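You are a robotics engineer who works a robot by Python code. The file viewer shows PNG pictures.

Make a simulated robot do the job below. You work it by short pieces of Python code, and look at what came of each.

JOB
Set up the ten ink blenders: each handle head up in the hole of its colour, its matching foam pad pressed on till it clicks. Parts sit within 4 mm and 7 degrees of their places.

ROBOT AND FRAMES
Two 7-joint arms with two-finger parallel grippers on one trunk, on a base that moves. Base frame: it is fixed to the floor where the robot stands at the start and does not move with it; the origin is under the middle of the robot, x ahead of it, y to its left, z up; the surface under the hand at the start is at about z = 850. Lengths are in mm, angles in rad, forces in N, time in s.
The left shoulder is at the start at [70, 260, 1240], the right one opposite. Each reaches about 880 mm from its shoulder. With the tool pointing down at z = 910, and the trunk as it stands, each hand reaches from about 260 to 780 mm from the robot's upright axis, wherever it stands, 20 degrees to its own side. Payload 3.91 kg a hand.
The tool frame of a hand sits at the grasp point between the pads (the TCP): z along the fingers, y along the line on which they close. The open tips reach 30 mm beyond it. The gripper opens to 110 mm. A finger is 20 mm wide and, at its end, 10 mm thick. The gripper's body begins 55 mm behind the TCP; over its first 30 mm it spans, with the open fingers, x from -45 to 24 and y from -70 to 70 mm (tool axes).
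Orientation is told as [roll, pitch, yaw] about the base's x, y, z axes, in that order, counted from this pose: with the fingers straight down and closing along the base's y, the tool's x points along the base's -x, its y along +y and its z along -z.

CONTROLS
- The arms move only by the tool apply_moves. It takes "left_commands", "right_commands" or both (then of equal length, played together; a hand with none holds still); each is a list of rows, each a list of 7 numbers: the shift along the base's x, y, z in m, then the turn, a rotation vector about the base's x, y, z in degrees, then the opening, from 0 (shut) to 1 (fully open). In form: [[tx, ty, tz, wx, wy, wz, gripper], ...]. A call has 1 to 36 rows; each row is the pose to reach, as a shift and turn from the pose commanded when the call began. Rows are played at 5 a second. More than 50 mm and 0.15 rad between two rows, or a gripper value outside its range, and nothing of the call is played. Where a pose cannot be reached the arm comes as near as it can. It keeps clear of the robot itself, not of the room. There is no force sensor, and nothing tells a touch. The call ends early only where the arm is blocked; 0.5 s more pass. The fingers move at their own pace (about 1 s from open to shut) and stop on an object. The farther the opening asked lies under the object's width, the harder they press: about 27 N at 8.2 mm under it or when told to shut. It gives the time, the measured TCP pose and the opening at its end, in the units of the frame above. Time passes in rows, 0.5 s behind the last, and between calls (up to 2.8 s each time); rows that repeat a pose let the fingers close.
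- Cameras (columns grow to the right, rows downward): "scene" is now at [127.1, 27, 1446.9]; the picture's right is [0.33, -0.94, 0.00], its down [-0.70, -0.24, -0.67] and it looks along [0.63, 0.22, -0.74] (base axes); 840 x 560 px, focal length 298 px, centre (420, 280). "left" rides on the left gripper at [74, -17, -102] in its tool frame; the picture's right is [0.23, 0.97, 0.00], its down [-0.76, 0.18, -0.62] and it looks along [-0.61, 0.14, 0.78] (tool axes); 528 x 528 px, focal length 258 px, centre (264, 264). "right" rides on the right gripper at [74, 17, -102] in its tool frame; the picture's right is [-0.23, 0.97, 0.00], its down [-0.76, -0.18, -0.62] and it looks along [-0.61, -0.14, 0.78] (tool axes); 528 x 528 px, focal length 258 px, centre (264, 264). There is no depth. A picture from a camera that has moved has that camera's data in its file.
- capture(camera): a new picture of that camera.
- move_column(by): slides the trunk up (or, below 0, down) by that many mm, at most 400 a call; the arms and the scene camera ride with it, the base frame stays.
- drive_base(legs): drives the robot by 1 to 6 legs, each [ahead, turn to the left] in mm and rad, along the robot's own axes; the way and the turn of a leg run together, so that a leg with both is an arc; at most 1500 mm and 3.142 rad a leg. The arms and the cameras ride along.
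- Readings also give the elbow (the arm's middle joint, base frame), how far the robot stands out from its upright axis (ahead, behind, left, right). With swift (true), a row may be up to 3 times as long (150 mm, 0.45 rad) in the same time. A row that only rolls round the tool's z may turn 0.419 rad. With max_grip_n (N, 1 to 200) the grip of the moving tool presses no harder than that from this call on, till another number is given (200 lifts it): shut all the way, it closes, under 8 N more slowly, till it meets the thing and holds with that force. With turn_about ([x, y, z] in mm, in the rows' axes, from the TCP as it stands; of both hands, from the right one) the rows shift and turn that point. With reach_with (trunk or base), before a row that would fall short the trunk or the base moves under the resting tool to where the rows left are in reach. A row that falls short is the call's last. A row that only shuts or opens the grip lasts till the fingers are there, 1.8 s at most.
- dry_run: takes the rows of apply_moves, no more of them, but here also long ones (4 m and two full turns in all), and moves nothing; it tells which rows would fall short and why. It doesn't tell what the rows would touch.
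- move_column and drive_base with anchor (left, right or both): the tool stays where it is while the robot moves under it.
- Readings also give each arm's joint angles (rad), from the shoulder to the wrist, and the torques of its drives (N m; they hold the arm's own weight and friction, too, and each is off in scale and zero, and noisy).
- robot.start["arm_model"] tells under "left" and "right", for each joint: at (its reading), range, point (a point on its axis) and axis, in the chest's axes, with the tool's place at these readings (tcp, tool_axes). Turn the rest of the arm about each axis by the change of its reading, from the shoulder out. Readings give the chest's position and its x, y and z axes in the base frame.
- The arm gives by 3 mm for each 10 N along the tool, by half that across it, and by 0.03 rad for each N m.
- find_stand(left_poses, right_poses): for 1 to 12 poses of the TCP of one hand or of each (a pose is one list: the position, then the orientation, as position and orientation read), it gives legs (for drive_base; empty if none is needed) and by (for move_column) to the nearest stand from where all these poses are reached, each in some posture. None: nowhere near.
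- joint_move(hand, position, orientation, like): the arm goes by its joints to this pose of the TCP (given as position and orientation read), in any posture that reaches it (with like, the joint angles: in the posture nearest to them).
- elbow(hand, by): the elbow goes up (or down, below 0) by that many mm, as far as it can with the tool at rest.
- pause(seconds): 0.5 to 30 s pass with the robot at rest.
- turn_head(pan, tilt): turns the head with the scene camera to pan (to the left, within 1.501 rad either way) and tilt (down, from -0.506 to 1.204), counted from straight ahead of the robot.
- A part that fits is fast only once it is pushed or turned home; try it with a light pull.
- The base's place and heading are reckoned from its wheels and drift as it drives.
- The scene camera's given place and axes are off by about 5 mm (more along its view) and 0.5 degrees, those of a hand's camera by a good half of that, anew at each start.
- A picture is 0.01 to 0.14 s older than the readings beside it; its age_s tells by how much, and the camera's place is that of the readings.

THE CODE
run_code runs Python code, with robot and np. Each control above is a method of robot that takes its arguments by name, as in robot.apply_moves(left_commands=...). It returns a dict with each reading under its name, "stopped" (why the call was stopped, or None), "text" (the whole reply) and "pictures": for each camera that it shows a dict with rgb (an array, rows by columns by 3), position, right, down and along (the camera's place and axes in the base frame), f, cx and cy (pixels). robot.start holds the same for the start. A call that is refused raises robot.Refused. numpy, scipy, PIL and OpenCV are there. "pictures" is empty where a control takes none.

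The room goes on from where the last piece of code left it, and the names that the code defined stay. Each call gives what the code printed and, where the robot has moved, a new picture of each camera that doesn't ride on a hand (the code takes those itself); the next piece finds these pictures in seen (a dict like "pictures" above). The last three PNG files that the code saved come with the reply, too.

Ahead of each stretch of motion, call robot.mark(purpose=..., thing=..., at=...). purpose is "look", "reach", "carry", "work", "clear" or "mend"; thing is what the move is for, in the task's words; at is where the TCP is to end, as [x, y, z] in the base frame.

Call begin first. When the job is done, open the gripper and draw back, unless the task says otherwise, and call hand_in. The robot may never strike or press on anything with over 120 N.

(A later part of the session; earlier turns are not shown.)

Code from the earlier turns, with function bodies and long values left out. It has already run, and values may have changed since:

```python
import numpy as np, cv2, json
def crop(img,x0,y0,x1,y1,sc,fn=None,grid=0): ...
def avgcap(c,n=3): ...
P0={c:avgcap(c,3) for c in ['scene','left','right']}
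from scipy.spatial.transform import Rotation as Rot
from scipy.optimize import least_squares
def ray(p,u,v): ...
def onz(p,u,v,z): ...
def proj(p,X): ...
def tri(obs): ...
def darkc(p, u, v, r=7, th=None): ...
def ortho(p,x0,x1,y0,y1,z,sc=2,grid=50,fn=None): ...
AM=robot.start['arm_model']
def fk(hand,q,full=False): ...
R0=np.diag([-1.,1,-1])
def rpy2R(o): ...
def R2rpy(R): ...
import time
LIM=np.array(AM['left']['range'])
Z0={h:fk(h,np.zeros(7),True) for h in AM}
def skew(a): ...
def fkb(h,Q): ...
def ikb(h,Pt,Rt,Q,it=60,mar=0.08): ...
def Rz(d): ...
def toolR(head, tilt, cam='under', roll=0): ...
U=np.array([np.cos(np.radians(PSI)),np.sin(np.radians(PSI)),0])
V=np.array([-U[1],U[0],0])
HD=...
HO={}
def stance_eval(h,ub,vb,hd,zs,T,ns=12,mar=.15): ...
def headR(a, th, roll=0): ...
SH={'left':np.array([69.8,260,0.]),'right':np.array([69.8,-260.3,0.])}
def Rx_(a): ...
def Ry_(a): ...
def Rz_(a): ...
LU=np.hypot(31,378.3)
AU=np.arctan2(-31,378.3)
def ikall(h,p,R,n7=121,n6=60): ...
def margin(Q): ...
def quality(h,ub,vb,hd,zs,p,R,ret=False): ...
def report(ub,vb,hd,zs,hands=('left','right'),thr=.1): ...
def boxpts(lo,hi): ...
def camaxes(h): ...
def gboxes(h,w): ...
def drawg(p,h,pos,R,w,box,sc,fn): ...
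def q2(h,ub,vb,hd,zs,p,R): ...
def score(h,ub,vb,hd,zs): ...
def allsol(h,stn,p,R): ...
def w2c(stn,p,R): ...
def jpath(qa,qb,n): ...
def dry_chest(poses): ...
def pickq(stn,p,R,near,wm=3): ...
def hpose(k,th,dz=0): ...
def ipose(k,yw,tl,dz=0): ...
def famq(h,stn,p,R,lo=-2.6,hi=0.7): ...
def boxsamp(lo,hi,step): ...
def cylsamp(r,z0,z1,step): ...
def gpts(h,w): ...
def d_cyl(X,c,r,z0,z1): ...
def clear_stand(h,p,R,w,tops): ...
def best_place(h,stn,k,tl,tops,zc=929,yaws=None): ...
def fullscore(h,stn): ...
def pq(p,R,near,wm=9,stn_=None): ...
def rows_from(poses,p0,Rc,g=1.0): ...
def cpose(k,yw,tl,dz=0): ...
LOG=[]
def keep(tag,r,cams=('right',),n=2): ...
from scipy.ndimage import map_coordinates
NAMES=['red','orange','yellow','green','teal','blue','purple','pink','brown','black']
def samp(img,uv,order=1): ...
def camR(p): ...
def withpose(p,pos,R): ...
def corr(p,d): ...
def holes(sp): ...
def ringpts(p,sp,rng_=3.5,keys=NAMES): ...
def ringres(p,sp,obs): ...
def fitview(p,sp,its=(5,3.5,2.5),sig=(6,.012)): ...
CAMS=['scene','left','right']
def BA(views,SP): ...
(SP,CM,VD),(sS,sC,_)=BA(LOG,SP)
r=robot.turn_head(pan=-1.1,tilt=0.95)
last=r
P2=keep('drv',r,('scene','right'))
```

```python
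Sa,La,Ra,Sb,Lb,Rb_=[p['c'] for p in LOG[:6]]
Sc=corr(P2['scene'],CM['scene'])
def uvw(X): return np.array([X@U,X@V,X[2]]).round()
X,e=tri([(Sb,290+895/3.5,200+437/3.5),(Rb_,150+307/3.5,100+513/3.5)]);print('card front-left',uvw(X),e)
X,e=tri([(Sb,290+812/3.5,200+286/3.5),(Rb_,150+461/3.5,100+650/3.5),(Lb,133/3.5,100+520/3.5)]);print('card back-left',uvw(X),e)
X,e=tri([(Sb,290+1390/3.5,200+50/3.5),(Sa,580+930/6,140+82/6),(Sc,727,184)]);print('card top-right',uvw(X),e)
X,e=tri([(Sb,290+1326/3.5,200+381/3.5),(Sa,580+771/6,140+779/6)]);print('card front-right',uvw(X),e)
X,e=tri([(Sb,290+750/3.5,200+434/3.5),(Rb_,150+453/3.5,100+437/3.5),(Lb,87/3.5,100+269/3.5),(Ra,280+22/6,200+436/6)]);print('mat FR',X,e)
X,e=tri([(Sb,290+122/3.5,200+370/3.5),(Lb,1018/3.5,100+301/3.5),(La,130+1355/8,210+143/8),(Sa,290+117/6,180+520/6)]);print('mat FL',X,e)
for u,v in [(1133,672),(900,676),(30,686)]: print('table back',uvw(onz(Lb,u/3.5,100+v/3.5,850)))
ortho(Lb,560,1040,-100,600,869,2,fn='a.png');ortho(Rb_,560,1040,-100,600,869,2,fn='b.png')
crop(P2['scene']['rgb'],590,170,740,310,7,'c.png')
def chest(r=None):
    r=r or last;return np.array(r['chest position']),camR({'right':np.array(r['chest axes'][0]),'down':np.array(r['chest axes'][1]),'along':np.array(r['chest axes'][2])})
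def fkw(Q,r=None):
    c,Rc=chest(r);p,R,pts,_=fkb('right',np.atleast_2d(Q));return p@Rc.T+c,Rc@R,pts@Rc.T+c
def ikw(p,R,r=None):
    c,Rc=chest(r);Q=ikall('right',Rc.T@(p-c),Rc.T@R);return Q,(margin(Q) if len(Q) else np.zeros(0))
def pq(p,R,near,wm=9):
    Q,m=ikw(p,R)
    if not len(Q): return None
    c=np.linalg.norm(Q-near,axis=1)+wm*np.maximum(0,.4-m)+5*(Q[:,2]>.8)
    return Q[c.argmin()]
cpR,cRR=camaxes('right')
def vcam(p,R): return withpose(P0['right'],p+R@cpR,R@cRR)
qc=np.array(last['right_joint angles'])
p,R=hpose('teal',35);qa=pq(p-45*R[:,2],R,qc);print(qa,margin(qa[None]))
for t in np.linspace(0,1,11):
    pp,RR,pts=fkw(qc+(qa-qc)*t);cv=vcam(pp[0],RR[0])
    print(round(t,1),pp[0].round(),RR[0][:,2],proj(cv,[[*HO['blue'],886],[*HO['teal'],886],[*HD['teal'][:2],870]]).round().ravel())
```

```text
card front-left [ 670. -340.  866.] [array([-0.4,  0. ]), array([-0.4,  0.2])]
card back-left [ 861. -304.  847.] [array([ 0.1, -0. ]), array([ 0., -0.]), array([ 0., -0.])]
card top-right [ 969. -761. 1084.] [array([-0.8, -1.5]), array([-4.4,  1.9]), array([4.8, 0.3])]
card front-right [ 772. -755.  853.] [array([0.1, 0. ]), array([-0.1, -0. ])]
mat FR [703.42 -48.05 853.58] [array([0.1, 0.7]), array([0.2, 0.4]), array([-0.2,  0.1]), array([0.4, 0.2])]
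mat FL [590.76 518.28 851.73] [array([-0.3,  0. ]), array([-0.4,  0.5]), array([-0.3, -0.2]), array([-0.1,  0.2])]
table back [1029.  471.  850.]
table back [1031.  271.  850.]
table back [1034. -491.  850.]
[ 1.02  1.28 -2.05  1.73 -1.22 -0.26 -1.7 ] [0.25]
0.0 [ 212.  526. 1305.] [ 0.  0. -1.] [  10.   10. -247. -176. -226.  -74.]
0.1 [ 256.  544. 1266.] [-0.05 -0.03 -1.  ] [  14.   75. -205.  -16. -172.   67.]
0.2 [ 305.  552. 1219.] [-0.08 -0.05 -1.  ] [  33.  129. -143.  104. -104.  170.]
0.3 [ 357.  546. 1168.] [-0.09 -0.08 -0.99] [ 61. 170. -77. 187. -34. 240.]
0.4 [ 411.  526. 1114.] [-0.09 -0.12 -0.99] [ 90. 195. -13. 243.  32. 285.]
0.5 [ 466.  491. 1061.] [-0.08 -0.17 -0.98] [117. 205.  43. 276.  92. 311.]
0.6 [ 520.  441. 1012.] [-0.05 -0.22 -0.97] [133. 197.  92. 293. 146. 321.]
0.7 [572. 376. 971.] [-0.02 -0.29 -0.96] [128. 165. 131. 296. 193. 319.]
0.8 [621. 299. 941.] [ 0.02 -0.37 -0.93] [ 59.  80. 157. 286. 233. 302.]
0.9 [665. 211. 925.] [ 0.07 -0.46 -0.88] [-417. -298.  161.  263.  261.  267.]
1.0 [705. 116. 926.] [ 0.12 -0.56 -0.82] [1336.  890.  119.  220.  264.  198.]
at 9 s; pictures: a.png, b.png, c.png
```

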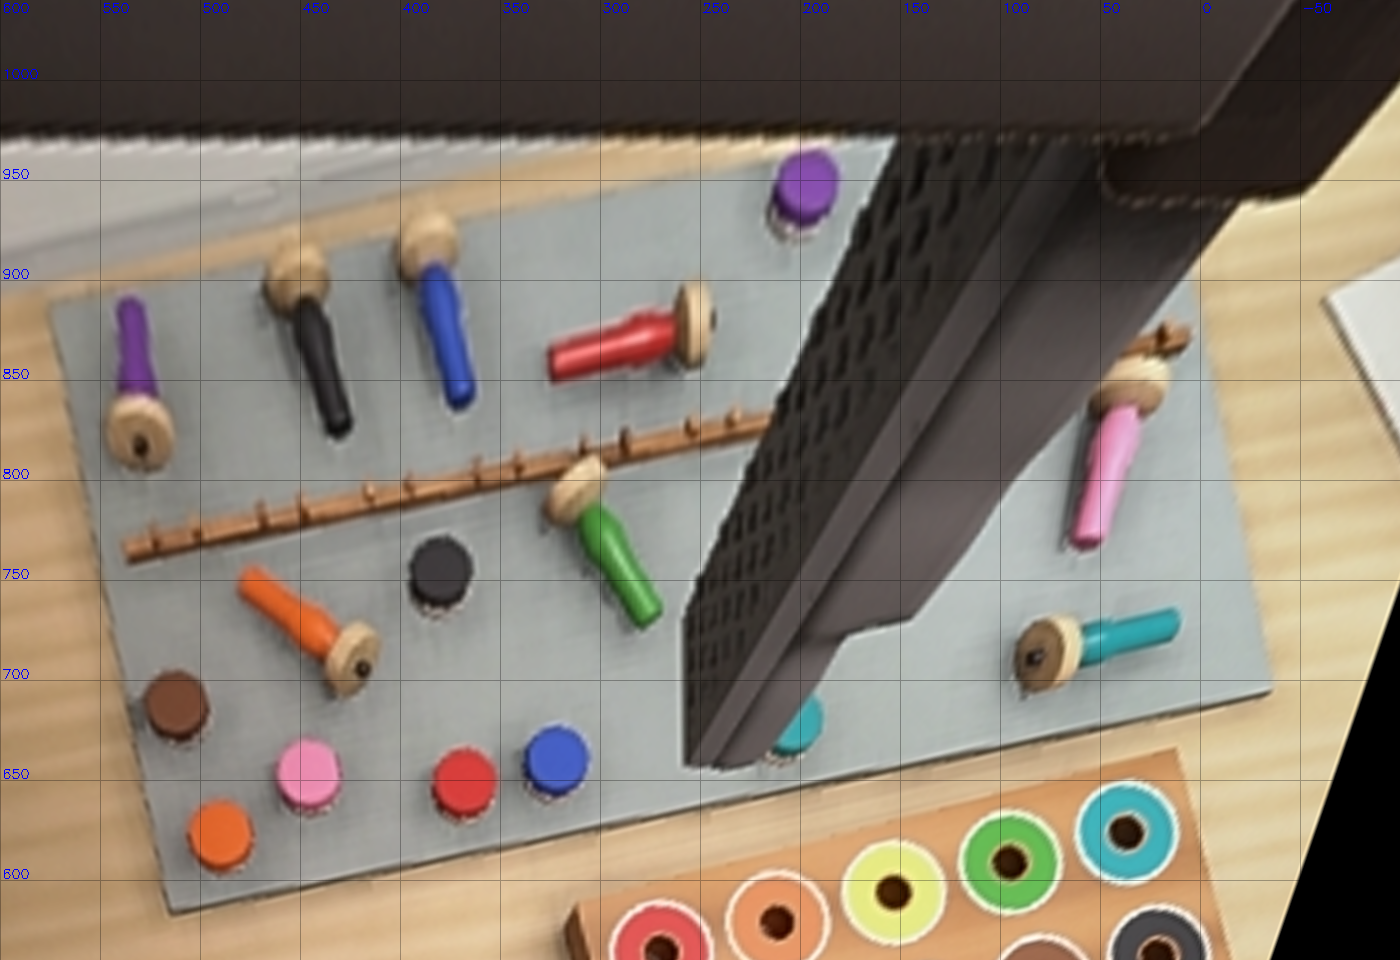

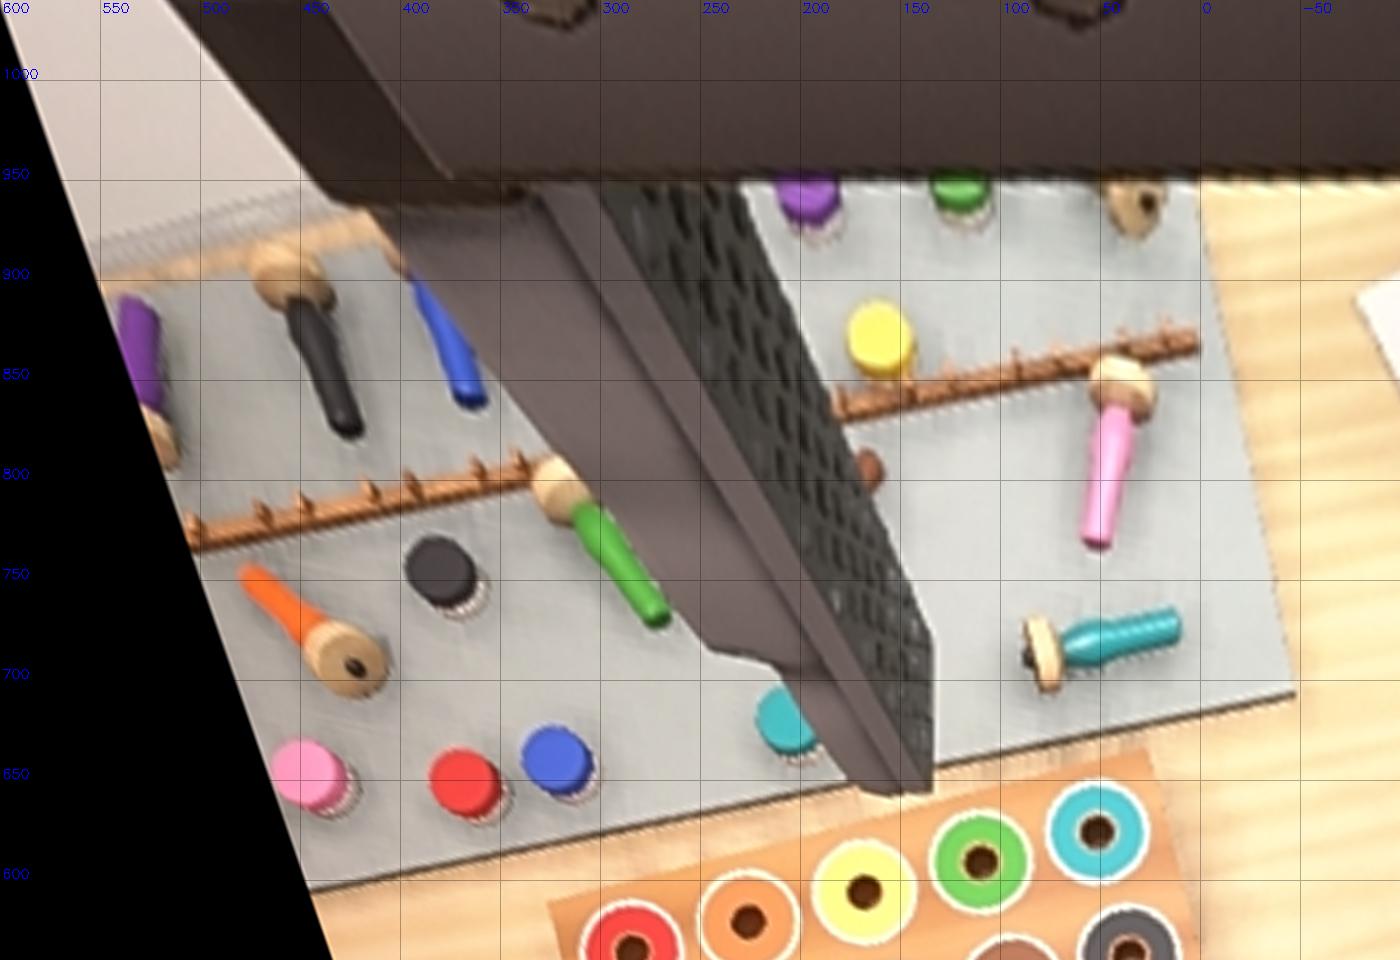

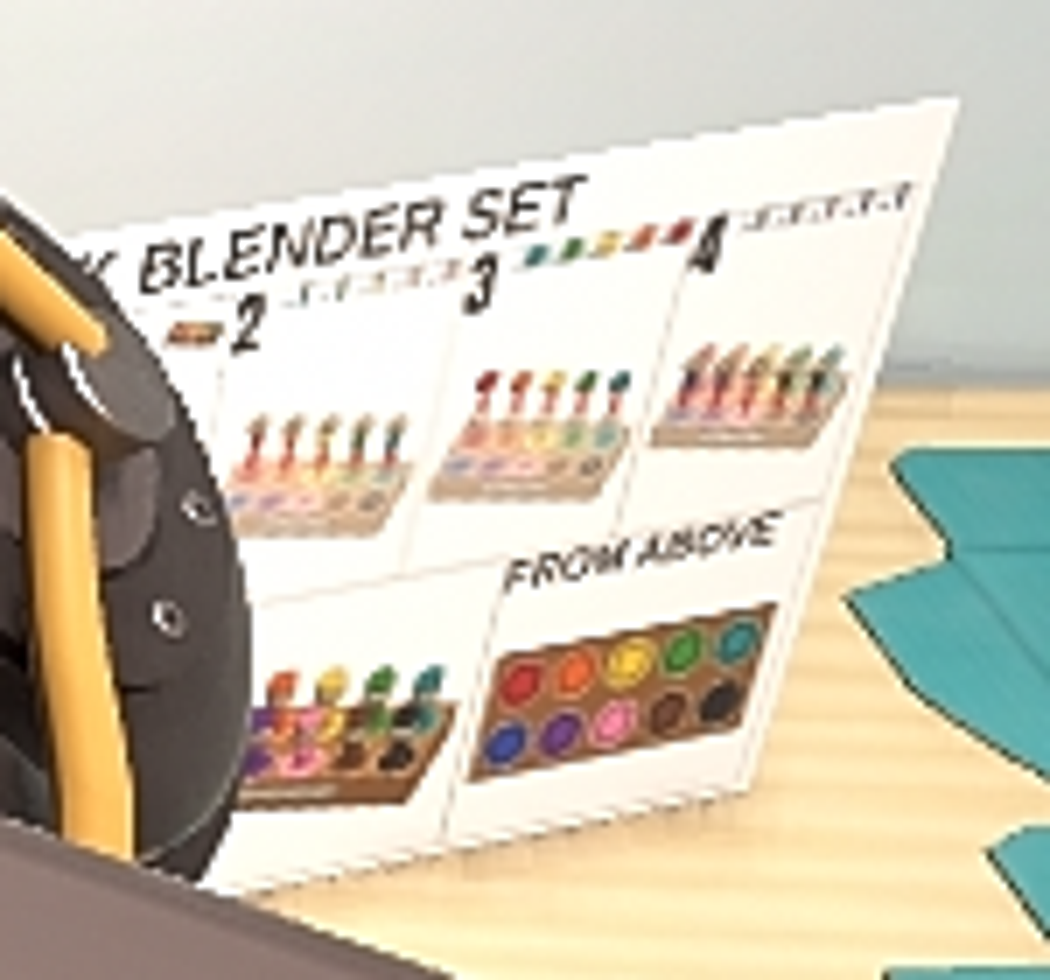

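```python
CMD=[np.array(last['right_position']),rpy2R(last['right_orientation']),110.]
def resample(poses,vmax=42,wmax=.135,ease=True,nmin=2):
    # poses: dense list of (p,R,width); returns rows evenly timed with gentle start and end
    P_=np.array([x[0] for x in poses]);RR=Rot.from_matrix([x[1] for x in poses]);G=np.array([x[2] for x in poses])
    d=np.maximum(np.linalg.norm(np.diff(P_,axis=0),axis=1)/vmax,(RR[1:]*RR[:-1].inv()).magnitude()/wmax)+1e-6
    s=np.r_[0,np.cumsum(d)];L_=s[-1]
    n=max(nmin,int(np.ceil(L_+(1.0 if ease else 0))))
    w=np.ones(n)
    if ease and n>=3: w[0]=.55;w[-1]=.45
    t=np.cumsum(w)/w.sum()*L_;t[-1]=s[-1]
    from scipy.spatial.transform import Slerp
    sl=Slerp(s,RR)
    return [(np.array([np.interp(x,s,P_[:,i]) for i in range(3)]),sl(min(x,s[-1])).as_matrix(),float(np.interp(x,s,G))) for x in t]
def line(a,b,n=12):
    w=Rot.from_matrix(b[1]@a[1].T).as_rotvec()
    return [(a[0]+(b[0]-a[0])*t,Rot.from_rotvec(w*t).as_matrix()@a[1],a[2]+(b[2]-a[2])*t) for t in np.linspace(0,1,n+1)]
def mkrows(ps): return rows_from([(p,R,np.clip(g/110,0,1)) for p,R,g in ps],CMD[0],CMD[1])
def dry(ps): return robot.dry_run(right_commands=mkrows(ps))['text']
def meas(r=None):
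    r=r or last;return np.array(r['right_position']),rpy2R(r['right_orientation'])
def play(ps,check=True,**kw):
    global last
    if check:
        t=dry(ps)
        if 'every row is in reach' not in t: raise RuntimeError(t)
    r=robot.apply_moves(right_commands=mkrows(ps),**kw);last=r
    CMD[:]=list(ps[-1]);p,R=meas()
    print(f"t={r['time_s']} rows={len(ps)} stop={r['stopped']} pos={p} err={p-CMD[0]} rot={np.degrees(Rot.from_matrix(R@CMD[1].T).as_rotvec())} w={r['right_grip_width']} q={np.array(r['right_joint angles'])} chest={r['chest position'][2]}")
    if r['stopped'] or 'short' in r['text']: print(r['text']);raise RuntimeError('stopped')
    return r
def jp(qa,qb,a,b,n=60):
    # joint-space path, ends pinned exactly to poses a and b
    t=np.linspace(0,1,n+1);p,R,_=fkw(qa+(qb-qa)*t[:,None])
    e0=a[0]-p[0];e1=b[0]-p[-1];w0=Rot.from_matrix(a[1]@R[0].T).as_rotvec();w1=Rot.from_matrix(b[1]@R[-1].T).as_rotvec()
    return [(p[i]+e0*(1-x)+e1*x,Rot.from_rotvec(w0*(1-x)+w1*x).as_matrix()@R[i],a[2]+(b[2]-a[2])*x) for i,x in enumerate(t)]
p,R=hpose('teal',35);pre=(p-45*R[:,2],R,50.)
path=jp(qc,qa,tuple(CMD),pre)
t=np.linspace(0,1,61);path=[(x[0]+np.array([30,-40,60])*np.sin(np.pi*s**1.6),x[1],x[2]) for x,s in zip(path,t)]
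print(np.array([x[0] for x in path[::6]]).round())
print(dry(resample(path)))
robot.mark(purpose='reach',thing='teal handle',at=p.tolist())
play(resample(path[:37]))
v=keep('way1',last)['right'];crop(v['rgb'],0,0,528,400,2.5,'a.png')
```

```text
[[ 212.  527. 1306.]
 [ 259.  542. 1272.]
 [ 312.  543. 1235.]
 [ 371.  530. 1196.]
 [ 431.  501. 1155.]
 [ 492.  458. 1113.]
 [ 549.  402. 1072.]
 [ 601.  337. 1030.]
 [ 645.  266.  990.]
 [ 679.  192.  953.]
 [ 705.  116.  926.]]
right hand would fall short: row 4, 5, 6, 7, 8, 9, 10, 11, 12, 13, 14, 15, 16, 17, 18, 19, 20, 21 (row 4: joint 3, 7 at its end (1 is at the shoulder); short by 19.0 mm and 0.052 rad; another posture of the arm reaches the last pose; with reach_with the robot looks for a place from which the rows are in reach)
Traceback (most recent call last):
  File "code27", line 43, in <module>
    play(resample(path[:37]))
    ~~~~^^^^^^^^^^^^^^^^^^^^^
  File "code27", line 26, in play
    if 'every row is in reach' not in t: raise RuntimeError(t)
                                         ^^^^^^^^^^^^^^^^^^^^^
RuntimeError: right hand would fall short: row 4, 5, 6, 7, 8, 9, 10, 11, 12 (row 4: joint 3, 7 at its end (1 is at the shoulder); short by 22.0 mm and 0.052 rad; another posture of the arm reaches the last pose; with reach_with the robot looks for a place from which the rows are in reach)
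at 9 s; pictures: scene
```

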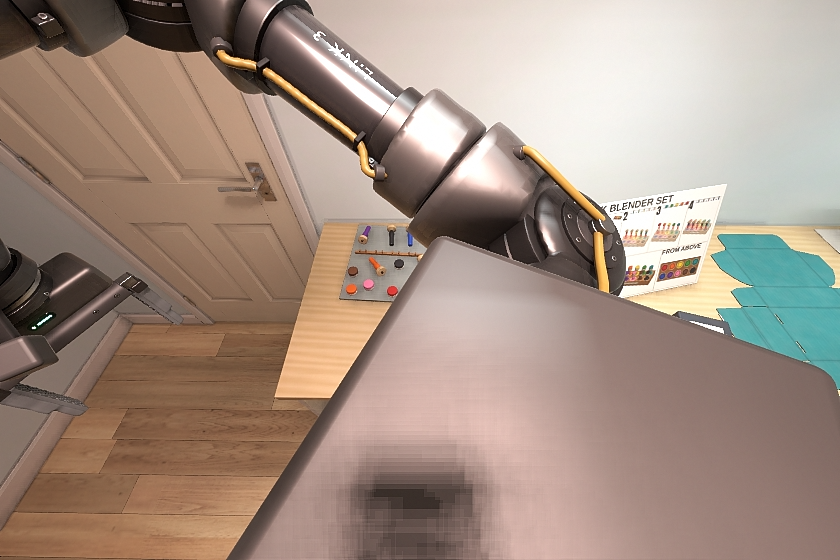

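```python
def jp(qa,qb,a,b,n=60,ex=None,mid=None):
    t=np.linspace(0,1,n+1);Tm=np.tile(t[:,None],(1,7))
    if ex is not None: Tm=Tm+np.array(ex)*(t*(1-t))[:,None]
    Q=qa+(qb-qa)*Tm
    if mid is not None: Q=Q+np.array(mid)*(4*t*(1-t))[:,None]
    p,R,_=fkw(Q)
    e0=a[0]-p[0];e1=b[0]-p[-1];w0=Rot.from_matrix(a[1]@R[0].T).as_rotvec();w1=Rot.from_matrix(b[1]@R[-1].T).as_rotvec()
    return [(p[i]+e0*(1-x)+e1*x,Rot.from_rotvec(w0*(1-x)+w1*x).as_matrix()@R[i],a[2]+(b[2]-a[2])*x) for i,x in enumerate(t)]
def bump(path,vec,pw=1.):
    t=np.linspace(0,1,len(path));return [(x[0]+np.array(vec)*np.sin(np.pi*s**pw),x[1],x[2]) for x,s in zip(path,t)]
for ex7 in (0,.5,1):
  for bp in ([0,0,0],[0,0,50],[30,-40,60]):
    path=bump(jp(qc,qa,tuple(CMD),pre,ex=[0,0,0,0,0,0,ex7]),bp,1.8)
    t0=time.time();print(ex7,bp,dry(resample(path))[:230],round(time.time()-t0,1))
```

```text
0 [0, 0, 0] right hand would fall short: row 4, 5, 6, 7, 8, 9, 10, 11, 12, 13, 14, 15, 16, 17, 18, 19, 20, 21, 22 (row 4: joint 3, 7 at its end (1 is at the shoulder); short by 15.0 mm and 0.035 rad; another posture of the arm reaches the las 0.4
0 [0, 0, 50] right hand would fall short: row 4, 5, 6, 7, 8, 9, 10, 11, 12, 13, 14, 15, 16, 17, 18, 19, 20, 21 (row 4: joint 3, 7 at its end (1 is at the shoulder); short by 21.0 mm and 0.052 rad; another posture of the arm reaches the last po 0.4
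0 [30, -40, 60] right hand would fall short: row 4, 5, 6, 7, 8, 9, 10, 11, 12, 13, 14, 15, 16, 17, 18, 19, 20, 21 (row 4: joint 3, 7 at its end (1 is at the shoulder); short by 19.0 mm and 0.052 rad; another posture of the arm reaches the last po 0.4
0.5 [0, 0, 0] right hand would fall short: row 5, 6, 7, 8, 9, 10, 11, 12, 13, 14, 15, 16, 17, 18, 19, 20, 21, 22 (row 5: joint 3, 7 at its end (1 is at the shoulder); short by 9.0 mm and 0.017 rad; another posture of the arm reaches the last po 0.4
0.5 [0, 0, 50] right hand would fall short: row 5, 6, 7, 8, 9, 10, 11, 12, 13, 14, 15, 16, 17, 18, 19, 20, 21, 22 (row 5: joint 3, 7 at its end (1 is at the shoulder); short by 6.0 mm and 0.017 rad; another posture of the arm reaches the last po 0.4
0.5 [30, -40, 60] right hand would fall short: row 5, 6, 7, 8, 9, 10, 11, 12, 13, 14, 15, 16, 17, 18, 19, 20, 21 (row 5: joint 3, 7 at its end (1 is at the shoulder); short by 15.0 mm and 0.035 rad; another posture of the arm reaches the last pose; 0.4
1 [0, 0, 0] right hand would fall short: row 7, 8, 9, 10, 11, 12, 13, 14, 15, 16, 17, 18, 19, 20, 21, 22 (row 7: joint 3, 7 at its end (1 is at the shoulder); short by 32.0 mm and 0.07 rad; another posture of the arm reaches the last pose; wi 0.4
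1 [0, 0, 50] right hand would fall short: row 7, 8, 9, 10, 11, 12, 13, 14, 15, 16, 17, 18, 19, 20, 21, 22 (row 7: joint 3, 7 at its end (1 is at the shoulder); short by 30.0 mm and 0.07 rad; another posture of the arm reaches the last pose; wi 0.3
1 [30, -40, 60] right hand would fall short: row 7, 8, 9, 10, 11, 12, 13, 14, 15, 16, 17, 18, 19, 20, 21 (row 7: joint 3, 7 at its end (1 is at the shoulder); short by 40.0 mm and 0.087 rad; another posture of the arm reaches the last pose; with  0.4
at 9 s; pictures: scene
```

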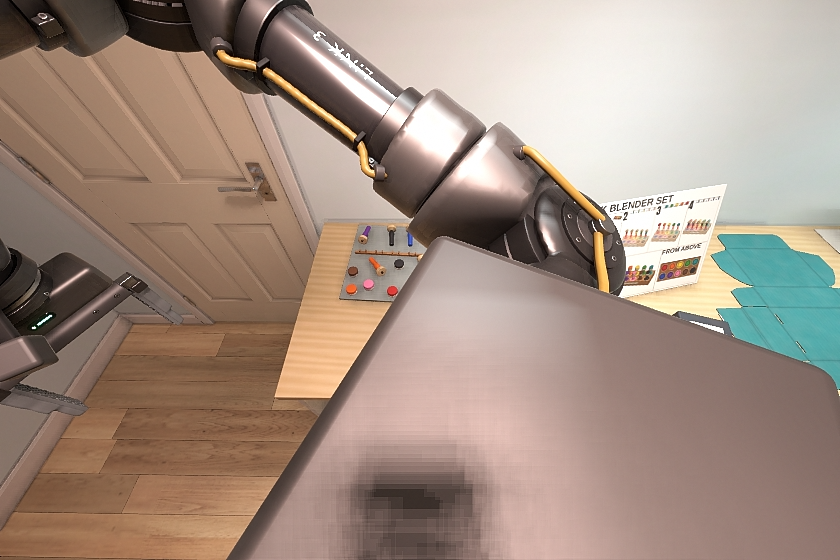

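```python
path=jp(qc,qa,tuple(CMD),pre)
print('long rows',dry(path[10::10])[:200])
print('mid rows',dry(path[5::5])[:200])
print('line',dry(resample(line(tuple(CMD),pre,40)))[:300])
for i in range(0,61,6):
    Q,m=ikw(*path[i][:2]);k=(Q[:,2]<0)
    print(i,'q7 range',Q[k,6].min().round(2),Q[k,6].max().round(2),'q3',Q[k,2].min().round(2),Q[k,2].max().round(2),'best',Q[k][m[k].argmax()],m[k].max().round(2))
for ex in ([0,0,0,0,0,0,1],[0,1,0,0,0,0,1],[1,1,0,0,0,0,1],[1,1,0,0,0,1,1],[1,1,0,0,0,-1,1],[1,0,0,0,0,0,1]):
  for mid in ([0]*7,[0,0,.3,0,0,0,0],[0,0,0,0,0,0,.6],[0,0,0,.3,0,0,.3]):
    pa=jp(qc,qa,tuple(CMD),pre,ex=ex,mid=mid);rs=resample(pa);t=dry(rs)
    print(ex,mid,len(rs),t[t.find('('):][:90] if '(' in t else t)
```

```text
long rows right hand would fall short: row 2, 3, 4, 5, 6 (row 2: joint 3, 7 at its end (1 is at the shoulder); short by 104.0 mm and 0.262 rad; another posture of the arm reaches the last pose; with reach_with 
mid rows right hand would fall short: row 3, 4, 5, 6, 7, 8, 9, 10, 11, 12 (row 3: joint 3, 7 at its end (1 is at the shoulder); short by 41.0 mm and 0.122 rad; another posture of the arm reaches the last pose;
line right hand would fall short: row 7, 8, 9, 10, 11, 12, 13, 14, 15, 16, 17, 18, 19 (row 7: joint 5, 7 at its end (1 is at the shoulder); short by 41.0 mm and 0.052 rad; another posture of the arm reaches the last pose; with reach_with the robot looks for a place from which the rows are in reach)
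0 q7 range 2.7 3.0 q3 -2.49 -1.72 best [ 2.43 -0.05 -2.28  1.87 -0.63  0.63  2.8 ] 0.2
6 q7 range 2.85 3.0 q3 -2.55 -2.21 best [ 2.32  0.1  -2.44  1.85 -0.42  0.63  2.9 ] 0.1
12 q7 range -3.0 -2.85 q3 -2.05 -1.59 best [ 1.79  0.42 -1.77  1.65 -1.24  0.55 -2.9 ] 0.1
18 q7 range -3.0 -2.6 q3 -2.51 -1.8 best [ 1.77  0.44 -2.03  1.5  -1.12  0.78 -2.7 ] 0.3
24 q7 range -2.7 -2.3 q3 -2.53 -2.06 best [ 1.71  0.39 -2.26  1.31 -1.13  0.98 -2.45] 0.3
30 q7 range -2.25 -2.0 q3 -2.54 -2.33 best [ 1.58  0.32 -2.42  1.1  -1.31  1.07 -2.1 ] 0.14
36 q7 range -1.95 -1.85 q3 -2.56 -2.47 best [ 1.47  0.33 -2.51  1.03 -1.39  0.99 -1.9 ] 0.05
42 q7 range -1.95 -1.9 q3 -2.54 -2.45 best [ 1.39  0.46 -2.45  1.14 -1.38  0.72 -1.9 ] 0.09
48 q7 range -2.0 -1.9 q3 -2.52 -2.22 best [ 1.33  0.67 -2.38  1.35 -1.32  0.39 -1.95] 0.14
54 q7 range -1.95 -1.9 q3 -2.43 -2.21 best [ 1.31  0.9  -2.43  1.59 -1.19  0.08 -1.95] 0.14
60 q7 range -1.75 -1.65 q3 -2.42 -1.53 best [ 1.02  1.28 -2.05  1.73 -1.22 -0.26 -1.7 ] 0.25
[0, 0, 0, 0, 0, 0, 1] [0, 0, 0, 0, 0, 0, 0] 22 (row 7: joint 3, 7 at its end (1 is at the shoulder); short by 32.0 mm and 0.07 rad; anoth
[0, 0, 0, 0, 0, 0, 1] [0, 0, 0.3, 0, 0, 0, 0] 26 (row 10: joint 3, 7 at its end (1 is at the shoulder); short by 12.0 mm and 0.035 rad; ano
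[0, 0, 0, 0, 0, 0, 1] [0, 0, 0, 0, 0, 0, 0.6] 25 (row 13: joint 3, 7 at its end (1 is at the shoulder); short by 42.0 mm and 0.07 rad; anot
[0, 0, 0, 0, 0, 0, 1] [0, 0, 0, 0.3, 0, 0, 0.3] 20 (row 7: joint 3, 7 at its end (1 is at the shoulder); short by 7.0 mm and 0.017 rad; anoth
[0, 1, 0, 0, 0, 0, 1] [0, 0, 0, 0, 0, 0, 0] 23 (row 8: joint 3, 7 at its end (1 is at the shoulder); short by 32.0 mm and 0.07 rad; anoth
[0, 1, 0, 0, 0, 0, 1] [0, 0, 0.3, 0, 0, 0, 0] 26 (row 11: joint 3, 7 at its end (1 is at the shoulder); short by 42.0 mm and 0.105 rad; ano
[0, 1, 0, 0, 0, 0, 1] [0, 0, 0, 0, 0, 0, 0.6] 29 (row 14: joint 3, 7 at its end (1 is at the shoulder); short by 41.0 mm and 0.087 rad; ano
[0, 1, 0, 0, 0, 0, 1] [0, 0, 0, 0.3, 0, 0, 0.3] 21 (row 9: joint 3, 7 at its end (1 is at the shoulder); short by 32.0 mm and 0.087 rad; anot
[1, 1, 0, 0, 0, 0, 1] [0, 0, 0, 0, 0, 0, 0] 23 (row 8: joint 3, 7 at its end (1 is at the shoulder); short by 22.0 mm and 0.052 rad; anot
[1, 1, 0, 0, 0, 0, 1] [0, 0, 0.3, 0, 0, 0, 0] 24 (row 10: joint 3, 7 at its end (1 is at the shoulder); short by 43.0 mm and 0.105 rad; ano
[1, 1, 0, 0, 0, 0, 1] [0, 0, 0, 0, 0, 0, 0.6] 29 (row 19: joint 3, 7 at its end (1 is at the shoulder); short by 18.0 mm and 0.052 rad; ano
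[1, 1, 0, 0, 0, 0, 1] [0, 0, 0, 0.3, 0, 0, 0.3] 22 (row 11: joint 3, 7 at its end (1 is at the shoulder); short by 31.0 mm and 0.07 rad; anot
[1, 1, 0, 0, 0, 1, 1] [0, 0, 0, 0, 0, 0, 0] 24 (row 9: joint 3, 7 at its end (1 is at the shoulder); short by 42.0 mm and 0.07 rad; anoth
[1, 1, 0, 0, 0, 1, 1] [0, 0, 0.3, 0, 0, 0, 0] 25 (row 10: joint 3, 7 at its end (1 is at the shoulder); short by 11.0 mm and 0.017 rad; ano
[1, 1, 0, 0, 0, 1, 1] [0, 0, 0, 0, 0, 0, 0.6] 29 (row 18: joint 3, 7 at its end (1 is at the shoulder); short by 21.0 mm and 0.052 rad; ano
[1, 1, 0, 0, 0, 1, 1] [0, 0, 0, 0.3, 0, 0, 0.3] 22 (row 10: joint 3, 7 at its end (1 is at the shoulder); short by 7.0 mm and 0.017 rad; anot
[1, 1, 0, 0, 0, -1, 1] [0, 0, 0, 0, 0, 0, 0] 23 (row 8: joint 3, 7 at its end (1 is at the shoulder); short by 25.0 mm and 0.07 rad; anoth
[1, 1, 0, 0, 0, -1, 1] [0, 0, 0.3, 0, 0, 0, 0] 25 (row 10: joint 3, 7 at its end (1 is at the shoulder); short by 31.0 mm and 0.087 rad; ano
[1, 1, 0, 0, 0, -1, 1] [0, 0, 0, 0, 0, 0, 0.6] 29 (row 20: joint 3, 7 at its end (1 is at the shoulder); short by 6.0 mm and 0.017 rad; anot
[1, 1, 0, 0, 0, -1, 1] [0, 0, 0, 0.3, 0, 0, 0.3] 22 (row 11: joint 3, 7 at its end (1 is at the shoulder); short by 10.0 mm and 0.017 rad; ano
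[1, 0, 0, 0, 0, 0, 1] [0, 0, 0, 0, 0, 0, 0] 21 (row 7: joint 3, 7 at its end (1 is at the shoulder); short by 11.0 mm and 0.017 rad; anot
[1, 0, 0, 0, 0, 0, 1] [0, 0, 0.3, 0, 0, 0, 0] 24 (row 9: joint 3, 7 at its end (1 is at the shoulder); short by 12.0 mm and 0.035 rad; anot
[1, 0, 0, 0, 0, 0, 1] [0, 0, 0, 0, 0, 0, 0.6] 25 (row 16: joint 3, 7 at its end (1 is at the shoulder); short by 21.0 mm and 0.035 rad; ano
[1, 0, 0, 0, 0, 0, 1] [0, 0, 0, 0.3, 0, 0, 0.3] 21 (row 10: joint 3, 7 at its end (1 is at the shoulder); short by 31.0 mm and 0.07 rad; anot
at 9 s; pictures: scene
```

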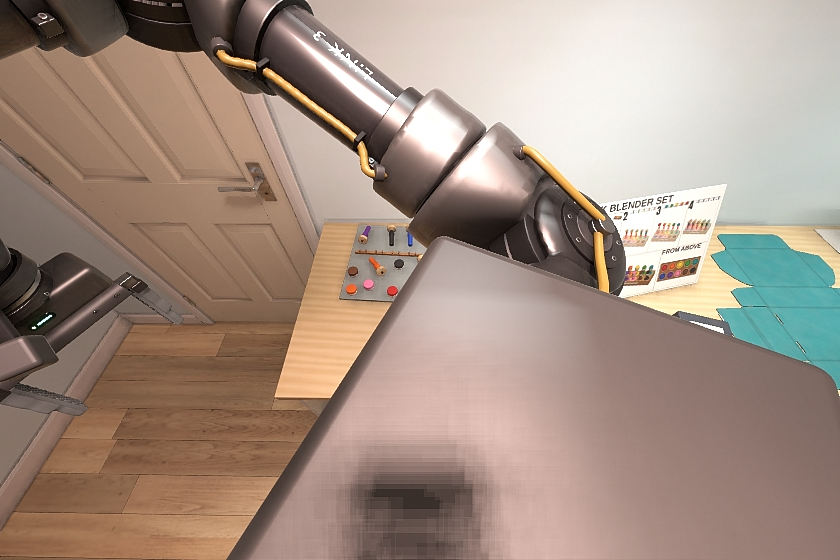

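```python
for nm,row in [('+x',[.4,0,-.2,0,0,30,1]),('+y',[0,.4,-.2,0,0,30,1]),('-y',[0,-.4,-.2,0,0,30,1]),('-x',[-.4,0,-.2,0,0,30,1]),('yaw+',[0,0,-.05,0,0,60,1]),('yaw-',[0,0,-.05,0,0,-60,1])]:
    print(nm,robot.dry_run(right_commands=[row])['text'][:200])
print(np.array(mkrows(path[10::10])))
print(qc,qa,CMD)
print(fkw(qc)[:2])
```

```text
+x right hand would fall short: row 1 (row 1: joint 3, 7 at its end (1 is at the shoulder); short by 348.0 mm and 0.419 rad; another posture of the arm reaches the last pose; with reach_with the robot lo
+y right hand would fall short: row 1 (row 1: joint 3, 7 at its end (1 is at the shoulder); short by 337.0 mm and 0.401 rad; no clear posture reaches the last pose from here; it does with the base 300.0 
-y right hand would fall short: row 1 (row 1: joint 4 at its end (1 is at the shoulder); short by 246.0 mm and 0.279 rad; no clear posture reaches the last pose from here; it does with the base -200.0 mm
-x right hand would fall short: row 1 (row 1: the arm would meet the robot's body; short by 264.0 mm and 0.314 rad; no clear posture reaches the last pose from here; with reach_with the robot looks for a
yaw+ right hand would fall short: row 1 (row 1: joint 3, 7 at its end (1 is at the shoulder); short by 34.0 mm and 0.698 rad; another posture of the arm reaches the last pose; with reach_with the robot loo
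yaw- every row is in reach
[[  0.08   0.02  -0.07 -10.39  17.05  -1.31   0.91]
 [  0.16   0.02  -0.15 -26.    24.4   -1.24   0.82]
 [  0.25  -0.03  -0.24 -40.37  21.67   1.56   0.73]
 [  0.34  -0.13  -0.32 -47.7   12.39   7.2    0.64]
 [  0.42  -0.26  -0.37 -45.37   2.88  14.49   0.55]
 [  0.49  -0.41  -0.38 -35.21  -0.45  21.64   0.45]]
[ 2.05  0.1  -1.7   1.8  -1.38  0.45 -3.  ] [ 1.02  1.28 -2.05  1.73 -1.22 -0.26 -1.7 ] [array([ 211.5,  527.1, 1306. ]), array([[-0.18, -0.98,  0.  ],
       [-0.98,  0.18, -0.  ],
       [ 0.  , -0.  , -1.  ]]), 110.0]
(array([[ 211.55,  525.73, 1304.67]]), array([[[-0.18, -0.98,  0.  ],
        [-0.98,  0.18,  0.  ],
        [-0.  , -0.  , -1.  ]]]))
at 9 s; pictures: scene
```

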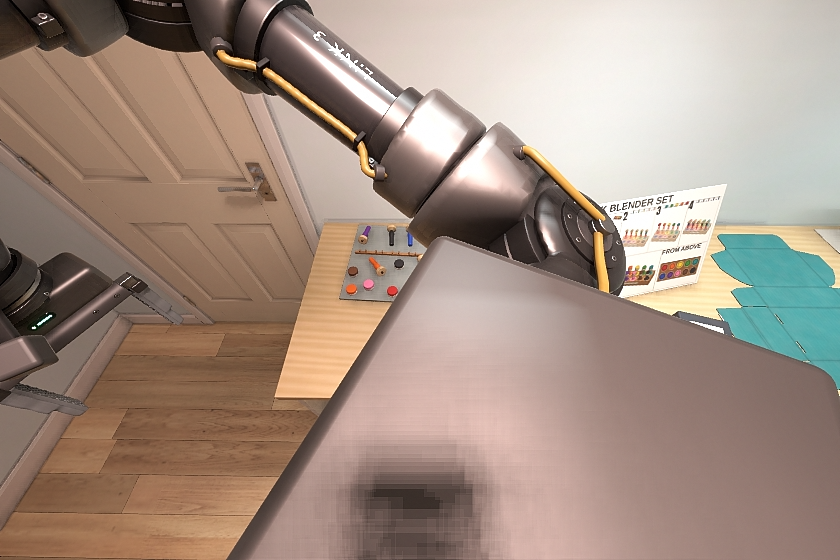

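```python
import warnings
def ikall(h,p,R,n7=151,n6=101):
    sg=1 if h=='left' else -1
    R7=R@R0; P6=p-190*R[:,2]
    s7=R7.T@(SH[h]-P6)
    q7=np.linspace(-3.0,3.0,n7);q6=np.linspace(-2.007,2.007,n6)
    def s5f(q7,q6):
        c7,s7_=np.cos(q7),np.sin(q7);x=c7*s7[0]-s7_*s7[1];y=s7_*s7[0]+c7*s7[1]
        c,s=np.cos(q6),np.sin(q6)
        return c*x-s*s7[2],y+0*c,s*x+c*s7[2]-77.5
    out=[]
    for br in (1,-1):
        def F(a,b):
            x,y,z=s5f(a,b);return np.hypot(x-31,br*np.hypot(y,z)-232)-LU
        f=F(q7[:,None],q6[None,:])
        i,j=np.nonzero(f[:,:-1]*f[:,1:]<0);i2,j2=np.nonzero(f[:-1]*f[1:]<0)
        if not len(i)+len(i2):continue
        a=np.stack([q7[np.r_[i,i2]],q6[np.r_[j,j2]]],1);b=np.stack([q7[np.r_[i,i2+1]],q6[np.r_[j+1,j2]]],1)
        fa,fb=F(*a.T),F(*b.T)
        m=a-(fa/(fb-fa))[:,None]*(b-a);m7,m6=m.T
        x,y,z=s5f(m7,m6);r5=np.arctan2(br*y,br*z);sz=br*np.hypot(y,z)
        q4=(np.arctan2(x-31,sz-232)-AU+np.pi)%(2*np.pi)-np.pi
        Ru=R7@Rz_(-m7)@Ry_(m6)@Rx_(-r5)@Ry_(q4)
        with warnings.catch_warnings():
            warnings.simplefilter('ignore');e=Rot.from_matrix(Ru).as_euler('YXZ')
        for alt in (0,1):
            ee=e if not alt else np.stack([e[:,0]+np.pi,np.pi-e[:,1],e[:,2]+np.pi],1)
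            Q=np.stack([-ee[:,0],sg*ee[:,1],sg*ee[:,2],q4,sg*r5,m6,sg*m7],1)
            Q[:,:3]=(Q[:,:3]+np.pi)%(2*np.pi)-np.pi
            out.append(Q[((Q>LIM[:,0])&(Q<LIM[:,1])).all(1)])
    return np.concatenate(out) if out else np.zeros((0,7))
print(Z0['right'][3][6])
for h in AM:
    q=np.array(AM[h]['at']);q[6]*=.8;p,R=fk(h,q);Q=ikall(h,p,R);pp,RR,_,_=fkb(h,Q)
    print(len(Q),np.abs(pp-p).max(),np.abs(RR-R).max(),Q[np.abs(Q-q).sum(1).argmin()],q)
HD.update({'red':(877,255,-75),'orange':(711,424,232),'yellow':(940,33,-128),'green':(795,314,32),'teal':(713,78,102),'purple':(822,530,182),'pink':(846,39,-10),'brown':(758,200,146)})
for th in (45,40):
  p,R=hpose('red',th);pre=(p-45*R[:,2],R,50.)
  print('grasp margin',ikw(p,R)[1].max())
  qa=pq(*pre[:2],qc);print(qa)
  path=jp(qc,qa,tuple(CMD),pre);rs=resample(path);print(len(rs),dry(rs+[(p,R,50)])[:300])
for x in path[::6]:
    cv=vcam(x[0],x[1]);print(x[0].round(),x[1][:,2],proj(cv,[[*HO['blue'],886],[*HO['teal'],886],[*HD['red'][:2],870]]).round().ravel())
```

```text
[ 0.  0. -1.]
22 0.3696643247863278 0.00036483231109185133 [-0.59  2.34  0.52  1.92 -1.14  0.51  1.96] [-0.58  2.35  0.51  1.92 -1.13  0.51  1.96]
15 0.10799558402648302 0.0001739227379745437 [ 2.05  0.1  -1.7   1.8  -1.38  0.45 -2.4 ] [ 2.05  0.1  -1.7   1.8  -1.38  0.45 -2.4 ]
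grasp margin 0.555315856976589
[-0.24  1.18 -0.38  0.64 -0.48  0.95 -2.6 ]
33 every row is in reach
grasp margin 0.6807504558239446
[-0.32  1.22 -0.28  0.76 -0.55  0.81 -2.6 ]
33 every row is in reach
[ 212.  527. 1306.] [ 0. -0. -1.] [  10.    9. -246. -176. -123.  122.]
[ 187.  537. 1278.] [-0.32 -0.17 -0.93] [ -43.  161. -279.   69. -207.  295.]
[ 187.  559. 1251.] [-0.6  -0.24 -0.76] [ -88.  294. -346.  265. -325.  527.]
[ 217.  587. 1214.] [-0.81 -0.19 -0.56] [-123.  429. -447.  485. -534.  963.]
[ 275.  607. 1157.] [-0.92 -0.04 -0.39] [ -136.   564.  -583.   785. -1126.  2363.]
[ 357.  606. 1084.] [-0.94  0.17 -0.3 ] [  -112.    653.   -719.   1190.  13047. -36950.]
[ 458.  572. 1005.] [-0.87  0.39 -0.3 ] [  -52.   629.  -692.  1498.   575. -3784.]
[568. 505. 937.] [-0.74  0.55 -0.39] [   -6.   500.  -411.  1309. -1300. -8139.]
[681. 411. 895.] [-0.56  0.65 -0.52] [ -12.  356. -166.  888.  863. 1469.]
[790. 307. 890.] [-0.36  0.66 -0.66] [-71. 247. -79. 595. 432. 413.]
[888. 213. 922.] [-0.17  0.62 -0.77] [-177.  167.  -89.  438.  264.  197.]
at 9 s; pictures: scene
```

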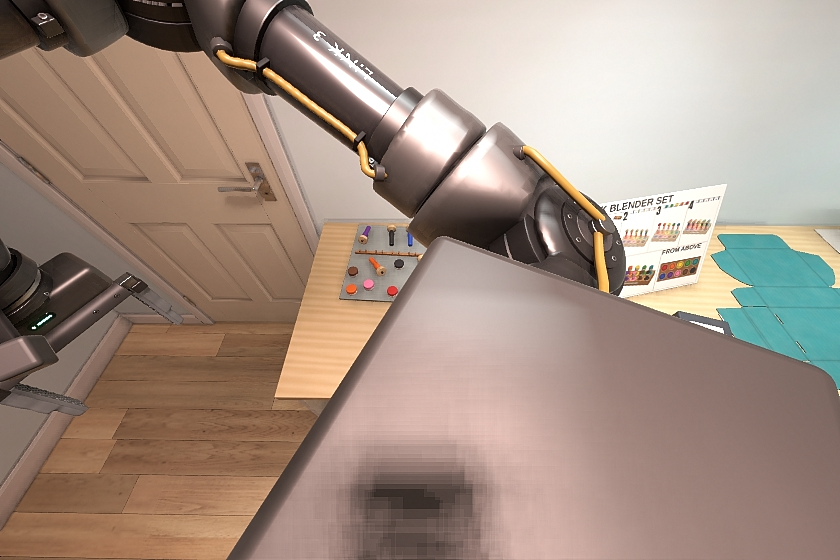

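```python
def bez(a,b,da,db,way=0,ex=0,mid=None,n=80,r0=0.,r1=1.,g0=0.,g1=1.):
    # cubic Bezier for the place, one smooth turn for the hand (way=1: the long way round)
    t=np.linspace(0,1,n+1)[:,None];P_=(1-t)**3*a[0]+3*t*(1-t)**2*(a[0]+da)+3*t*t*(1-t)*(b[0]+db)+t**3*b[0];t=t[:,0]
    w=Rot.from_matrix(b[1]@a[1].T).as_rotvec();nw=np.linalg.norm(w)
    if way: w=w*(1-2*np.pi/nw)
    x=np.clip((t-r0)/(r1-r0),0,1);s=.5*x+.5*x*x*(3-2*x);s=s+ex*s*(1-s)
    RR=Rot.from_rotvec(np.outer(s,w))
    if mid is not None: RR=Rot.from_rotvec(np.outer(np.sin(np.pi*x)**2,mid))*RR
    RR=RR.as_matrix()@a[1];g=np.clip((t-g0)/(g1-g0),0,1)
    return [(P_[i],RR[i],a[2]+(b[2]-a[2])*g[i]) for i in range(n+1)]
p,R=hpose('red',42);pre=(p-45*R[:,2],R,50.)
for da in ([130,-110,-90],[160,-160,-110]):
  for ex in (0,.5):
    path=bez(tuple(CMD),pre,np.array(da),np.array([-60,-30,120]),ex=ex);rs=resample(path);print(da,ex,len(rs),dry(rs+[(p,R,50)])[:250])
path=bez(tuple(CMD),pre,np.array([160,-160,-110]),np.array([-60,-30,120]),ex=.5)
for i in range(0,81,8):
    x=path[i];cv=vcam(x[0],x[1]);print(i,x[0].round(),x[1][:,2],proj(cv,[[*HO['blue'],886],[*HO['teal'],886],[*HD['red'][:2],870]]).round().ravel())
```

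```text
[130, -110, -90] 0 23 every row is in reach
[130, -110, -90] 0.5 24 right hand would fall short: row 22, 23, 24, 25 (row 22: joint 3, 7 at its end (1 is at the shoulder); short by 12.0 mm and 0.017 rad; another posture of the arm reaches the last pose; with reach_with the robot looks for a place from which the rows a
[160, -160, -110] 0 23 right hand would fall short: row 8 (row 8: joint 3, 4 at its end (1 is at the shoulder); short by 31.0 mm and 0.087 rad; another posture of the arm reaches the last pose; with reach_with the robot looks for a place from which the rows are in reach)
[160, -160, -110] 0.5 23 right hand would fall short: row 8, 9, 10, 11, 21, 22, 23, 24 (row 8: joint 3, 4 at its end (1 is at the shoulder); short by 34.0 mm and 0.122 rad; another posture of the arm reaches the last pose; with reach_with the robot looks for a place from whi
0 [ 212.  527. 1306.] [ 0. -0. -1.] [  10.    9. -246. -176. -123.  122.]
8 [ 268.  479. 1272.] [-0.09  0.01 -1.  ] [  41.  107. -178.   21.  -55.  237.]
16 [ 338.  430. 1235.] [-0.21  0.05 -0.98] [  87.  183. -100.  174.   31.  333.]
24 [ 417.  383. 1197.] [-0.31  0.13 -0.94] [136. 222. -22. 275. 126. 395.]
32 [ 502.  338. 1157.] [-0.37  0.25 -0.9 ] [172. 222.  44. 330. 222. 419.]
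40 [ 588.  298. 1117.] [-0.38  0.37 -0.85] [176. 193.  85. 351. 304. 405.]
48 [ 671.  263. 1076.] [-0.35  0.48 -0.81] [140. 155.  95. 354. 358. 361.]
56 [ 746.  236. 1036.] [-0.3   0.55 -0.78] [ 71. 131.  72. 355. 373. 302.]
64 [811. 217. 996.] [-0.25  0.6  -0.76] [-11. 129.  27. 367. 350. 247.]
72 [860. 208. 958.] [-0.2   0.63 -0.75] [-91. 145. -32. 395. 307. 211.]
80 [889. 211. 921.] [-0.17  0.65 -0.74] [-169.  168.  -98.  441.  264.  197.]
at 9 s; pictures: scene
```

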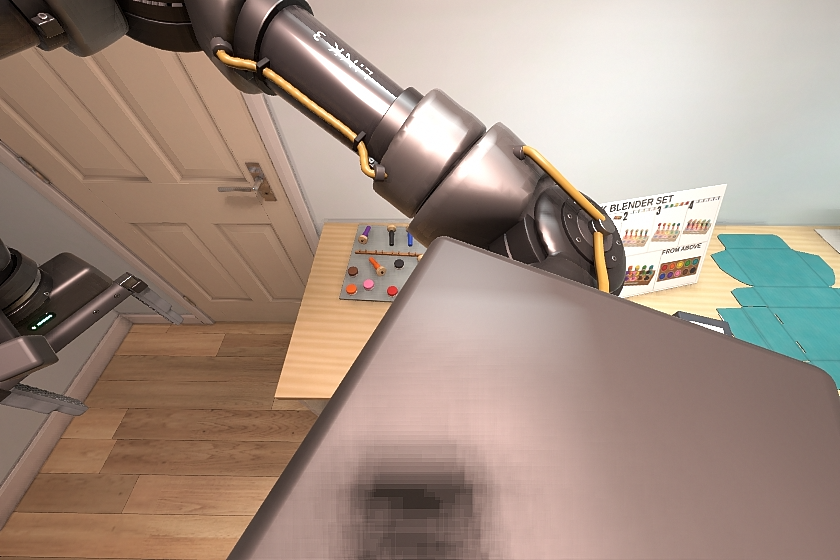

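```python
path=bez(tuple(CMD),pre,np.array([130,-110,-90]),np.array([-60,-30,120]))
for i in range(32,81,6):
    x=path[i];cv=vcam(x[0],x[1]);print(i,x[0].round(),proj(cv,[[*HO['blue'],886],[*HO['teal'],886],[*HD['red'][:2],870]]).round().ravel())
robot.mark(purpose='reach',thing='red handle',at=p.tolist())
play(resample(path[:45]))
v=keep('way1',last)['right'];crop(v['rgb'],0,0,528,400,2.5,'a.png')
pv=corr(v,CM['right']);d,obs,s=fitview(pv,SP,(8,5,3.5,2.5),(15,.03));print(d[:3],np.degrees(d[3:]),len(obs),s)
ortho(pv,400,1000,-150,600,886,1.5,fn='b.png')
```

```text
32 [ 489.  360. 1166.] [151. 189. -19. 256. 148. 389.]
38 [ 554.  327. 1135.] [168. 173.  17. 284. 210. 399.]
44 [ 620.  296. 1103.] [166. 143.  39. 299. 267. 391.]
50 [ 682.  269. 1072.] [137. 106.  45. 305. 313. 365.]
56 [ 741.  245. 1040.] [ 83.  78.  33. 311. 341. 325.]
62 [ 792.  227. 1008.] [ 13.  71.   7. 324. 346. 278.]
68 [836. 214. 978.] [-57.  89. -27. 350. 329. 236.]
74 [868. 209. 948.] [-118.  125.  -63.  389.  297.  208.]
80 [889. 211. 921.] [-169.  168.  -98.  441.  264.  197.]
t=12.6 rows=14 stop=None pos=[ 622.   295.3 1101.1] err=[ 2.3  -1.14 -2.29] rot=[ 0.01 -0.05 -0.04] w=77.1 q=[ 1.7   1.8  -2.    2.16 -0.95  0.15 -2.91] chest=1416.3
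[-5.96  8.02  0.79] [-0.55 -0.29  1.22] 456 0.0763483302417305
at 13 s; pictures: scene, a.png, b.png
```

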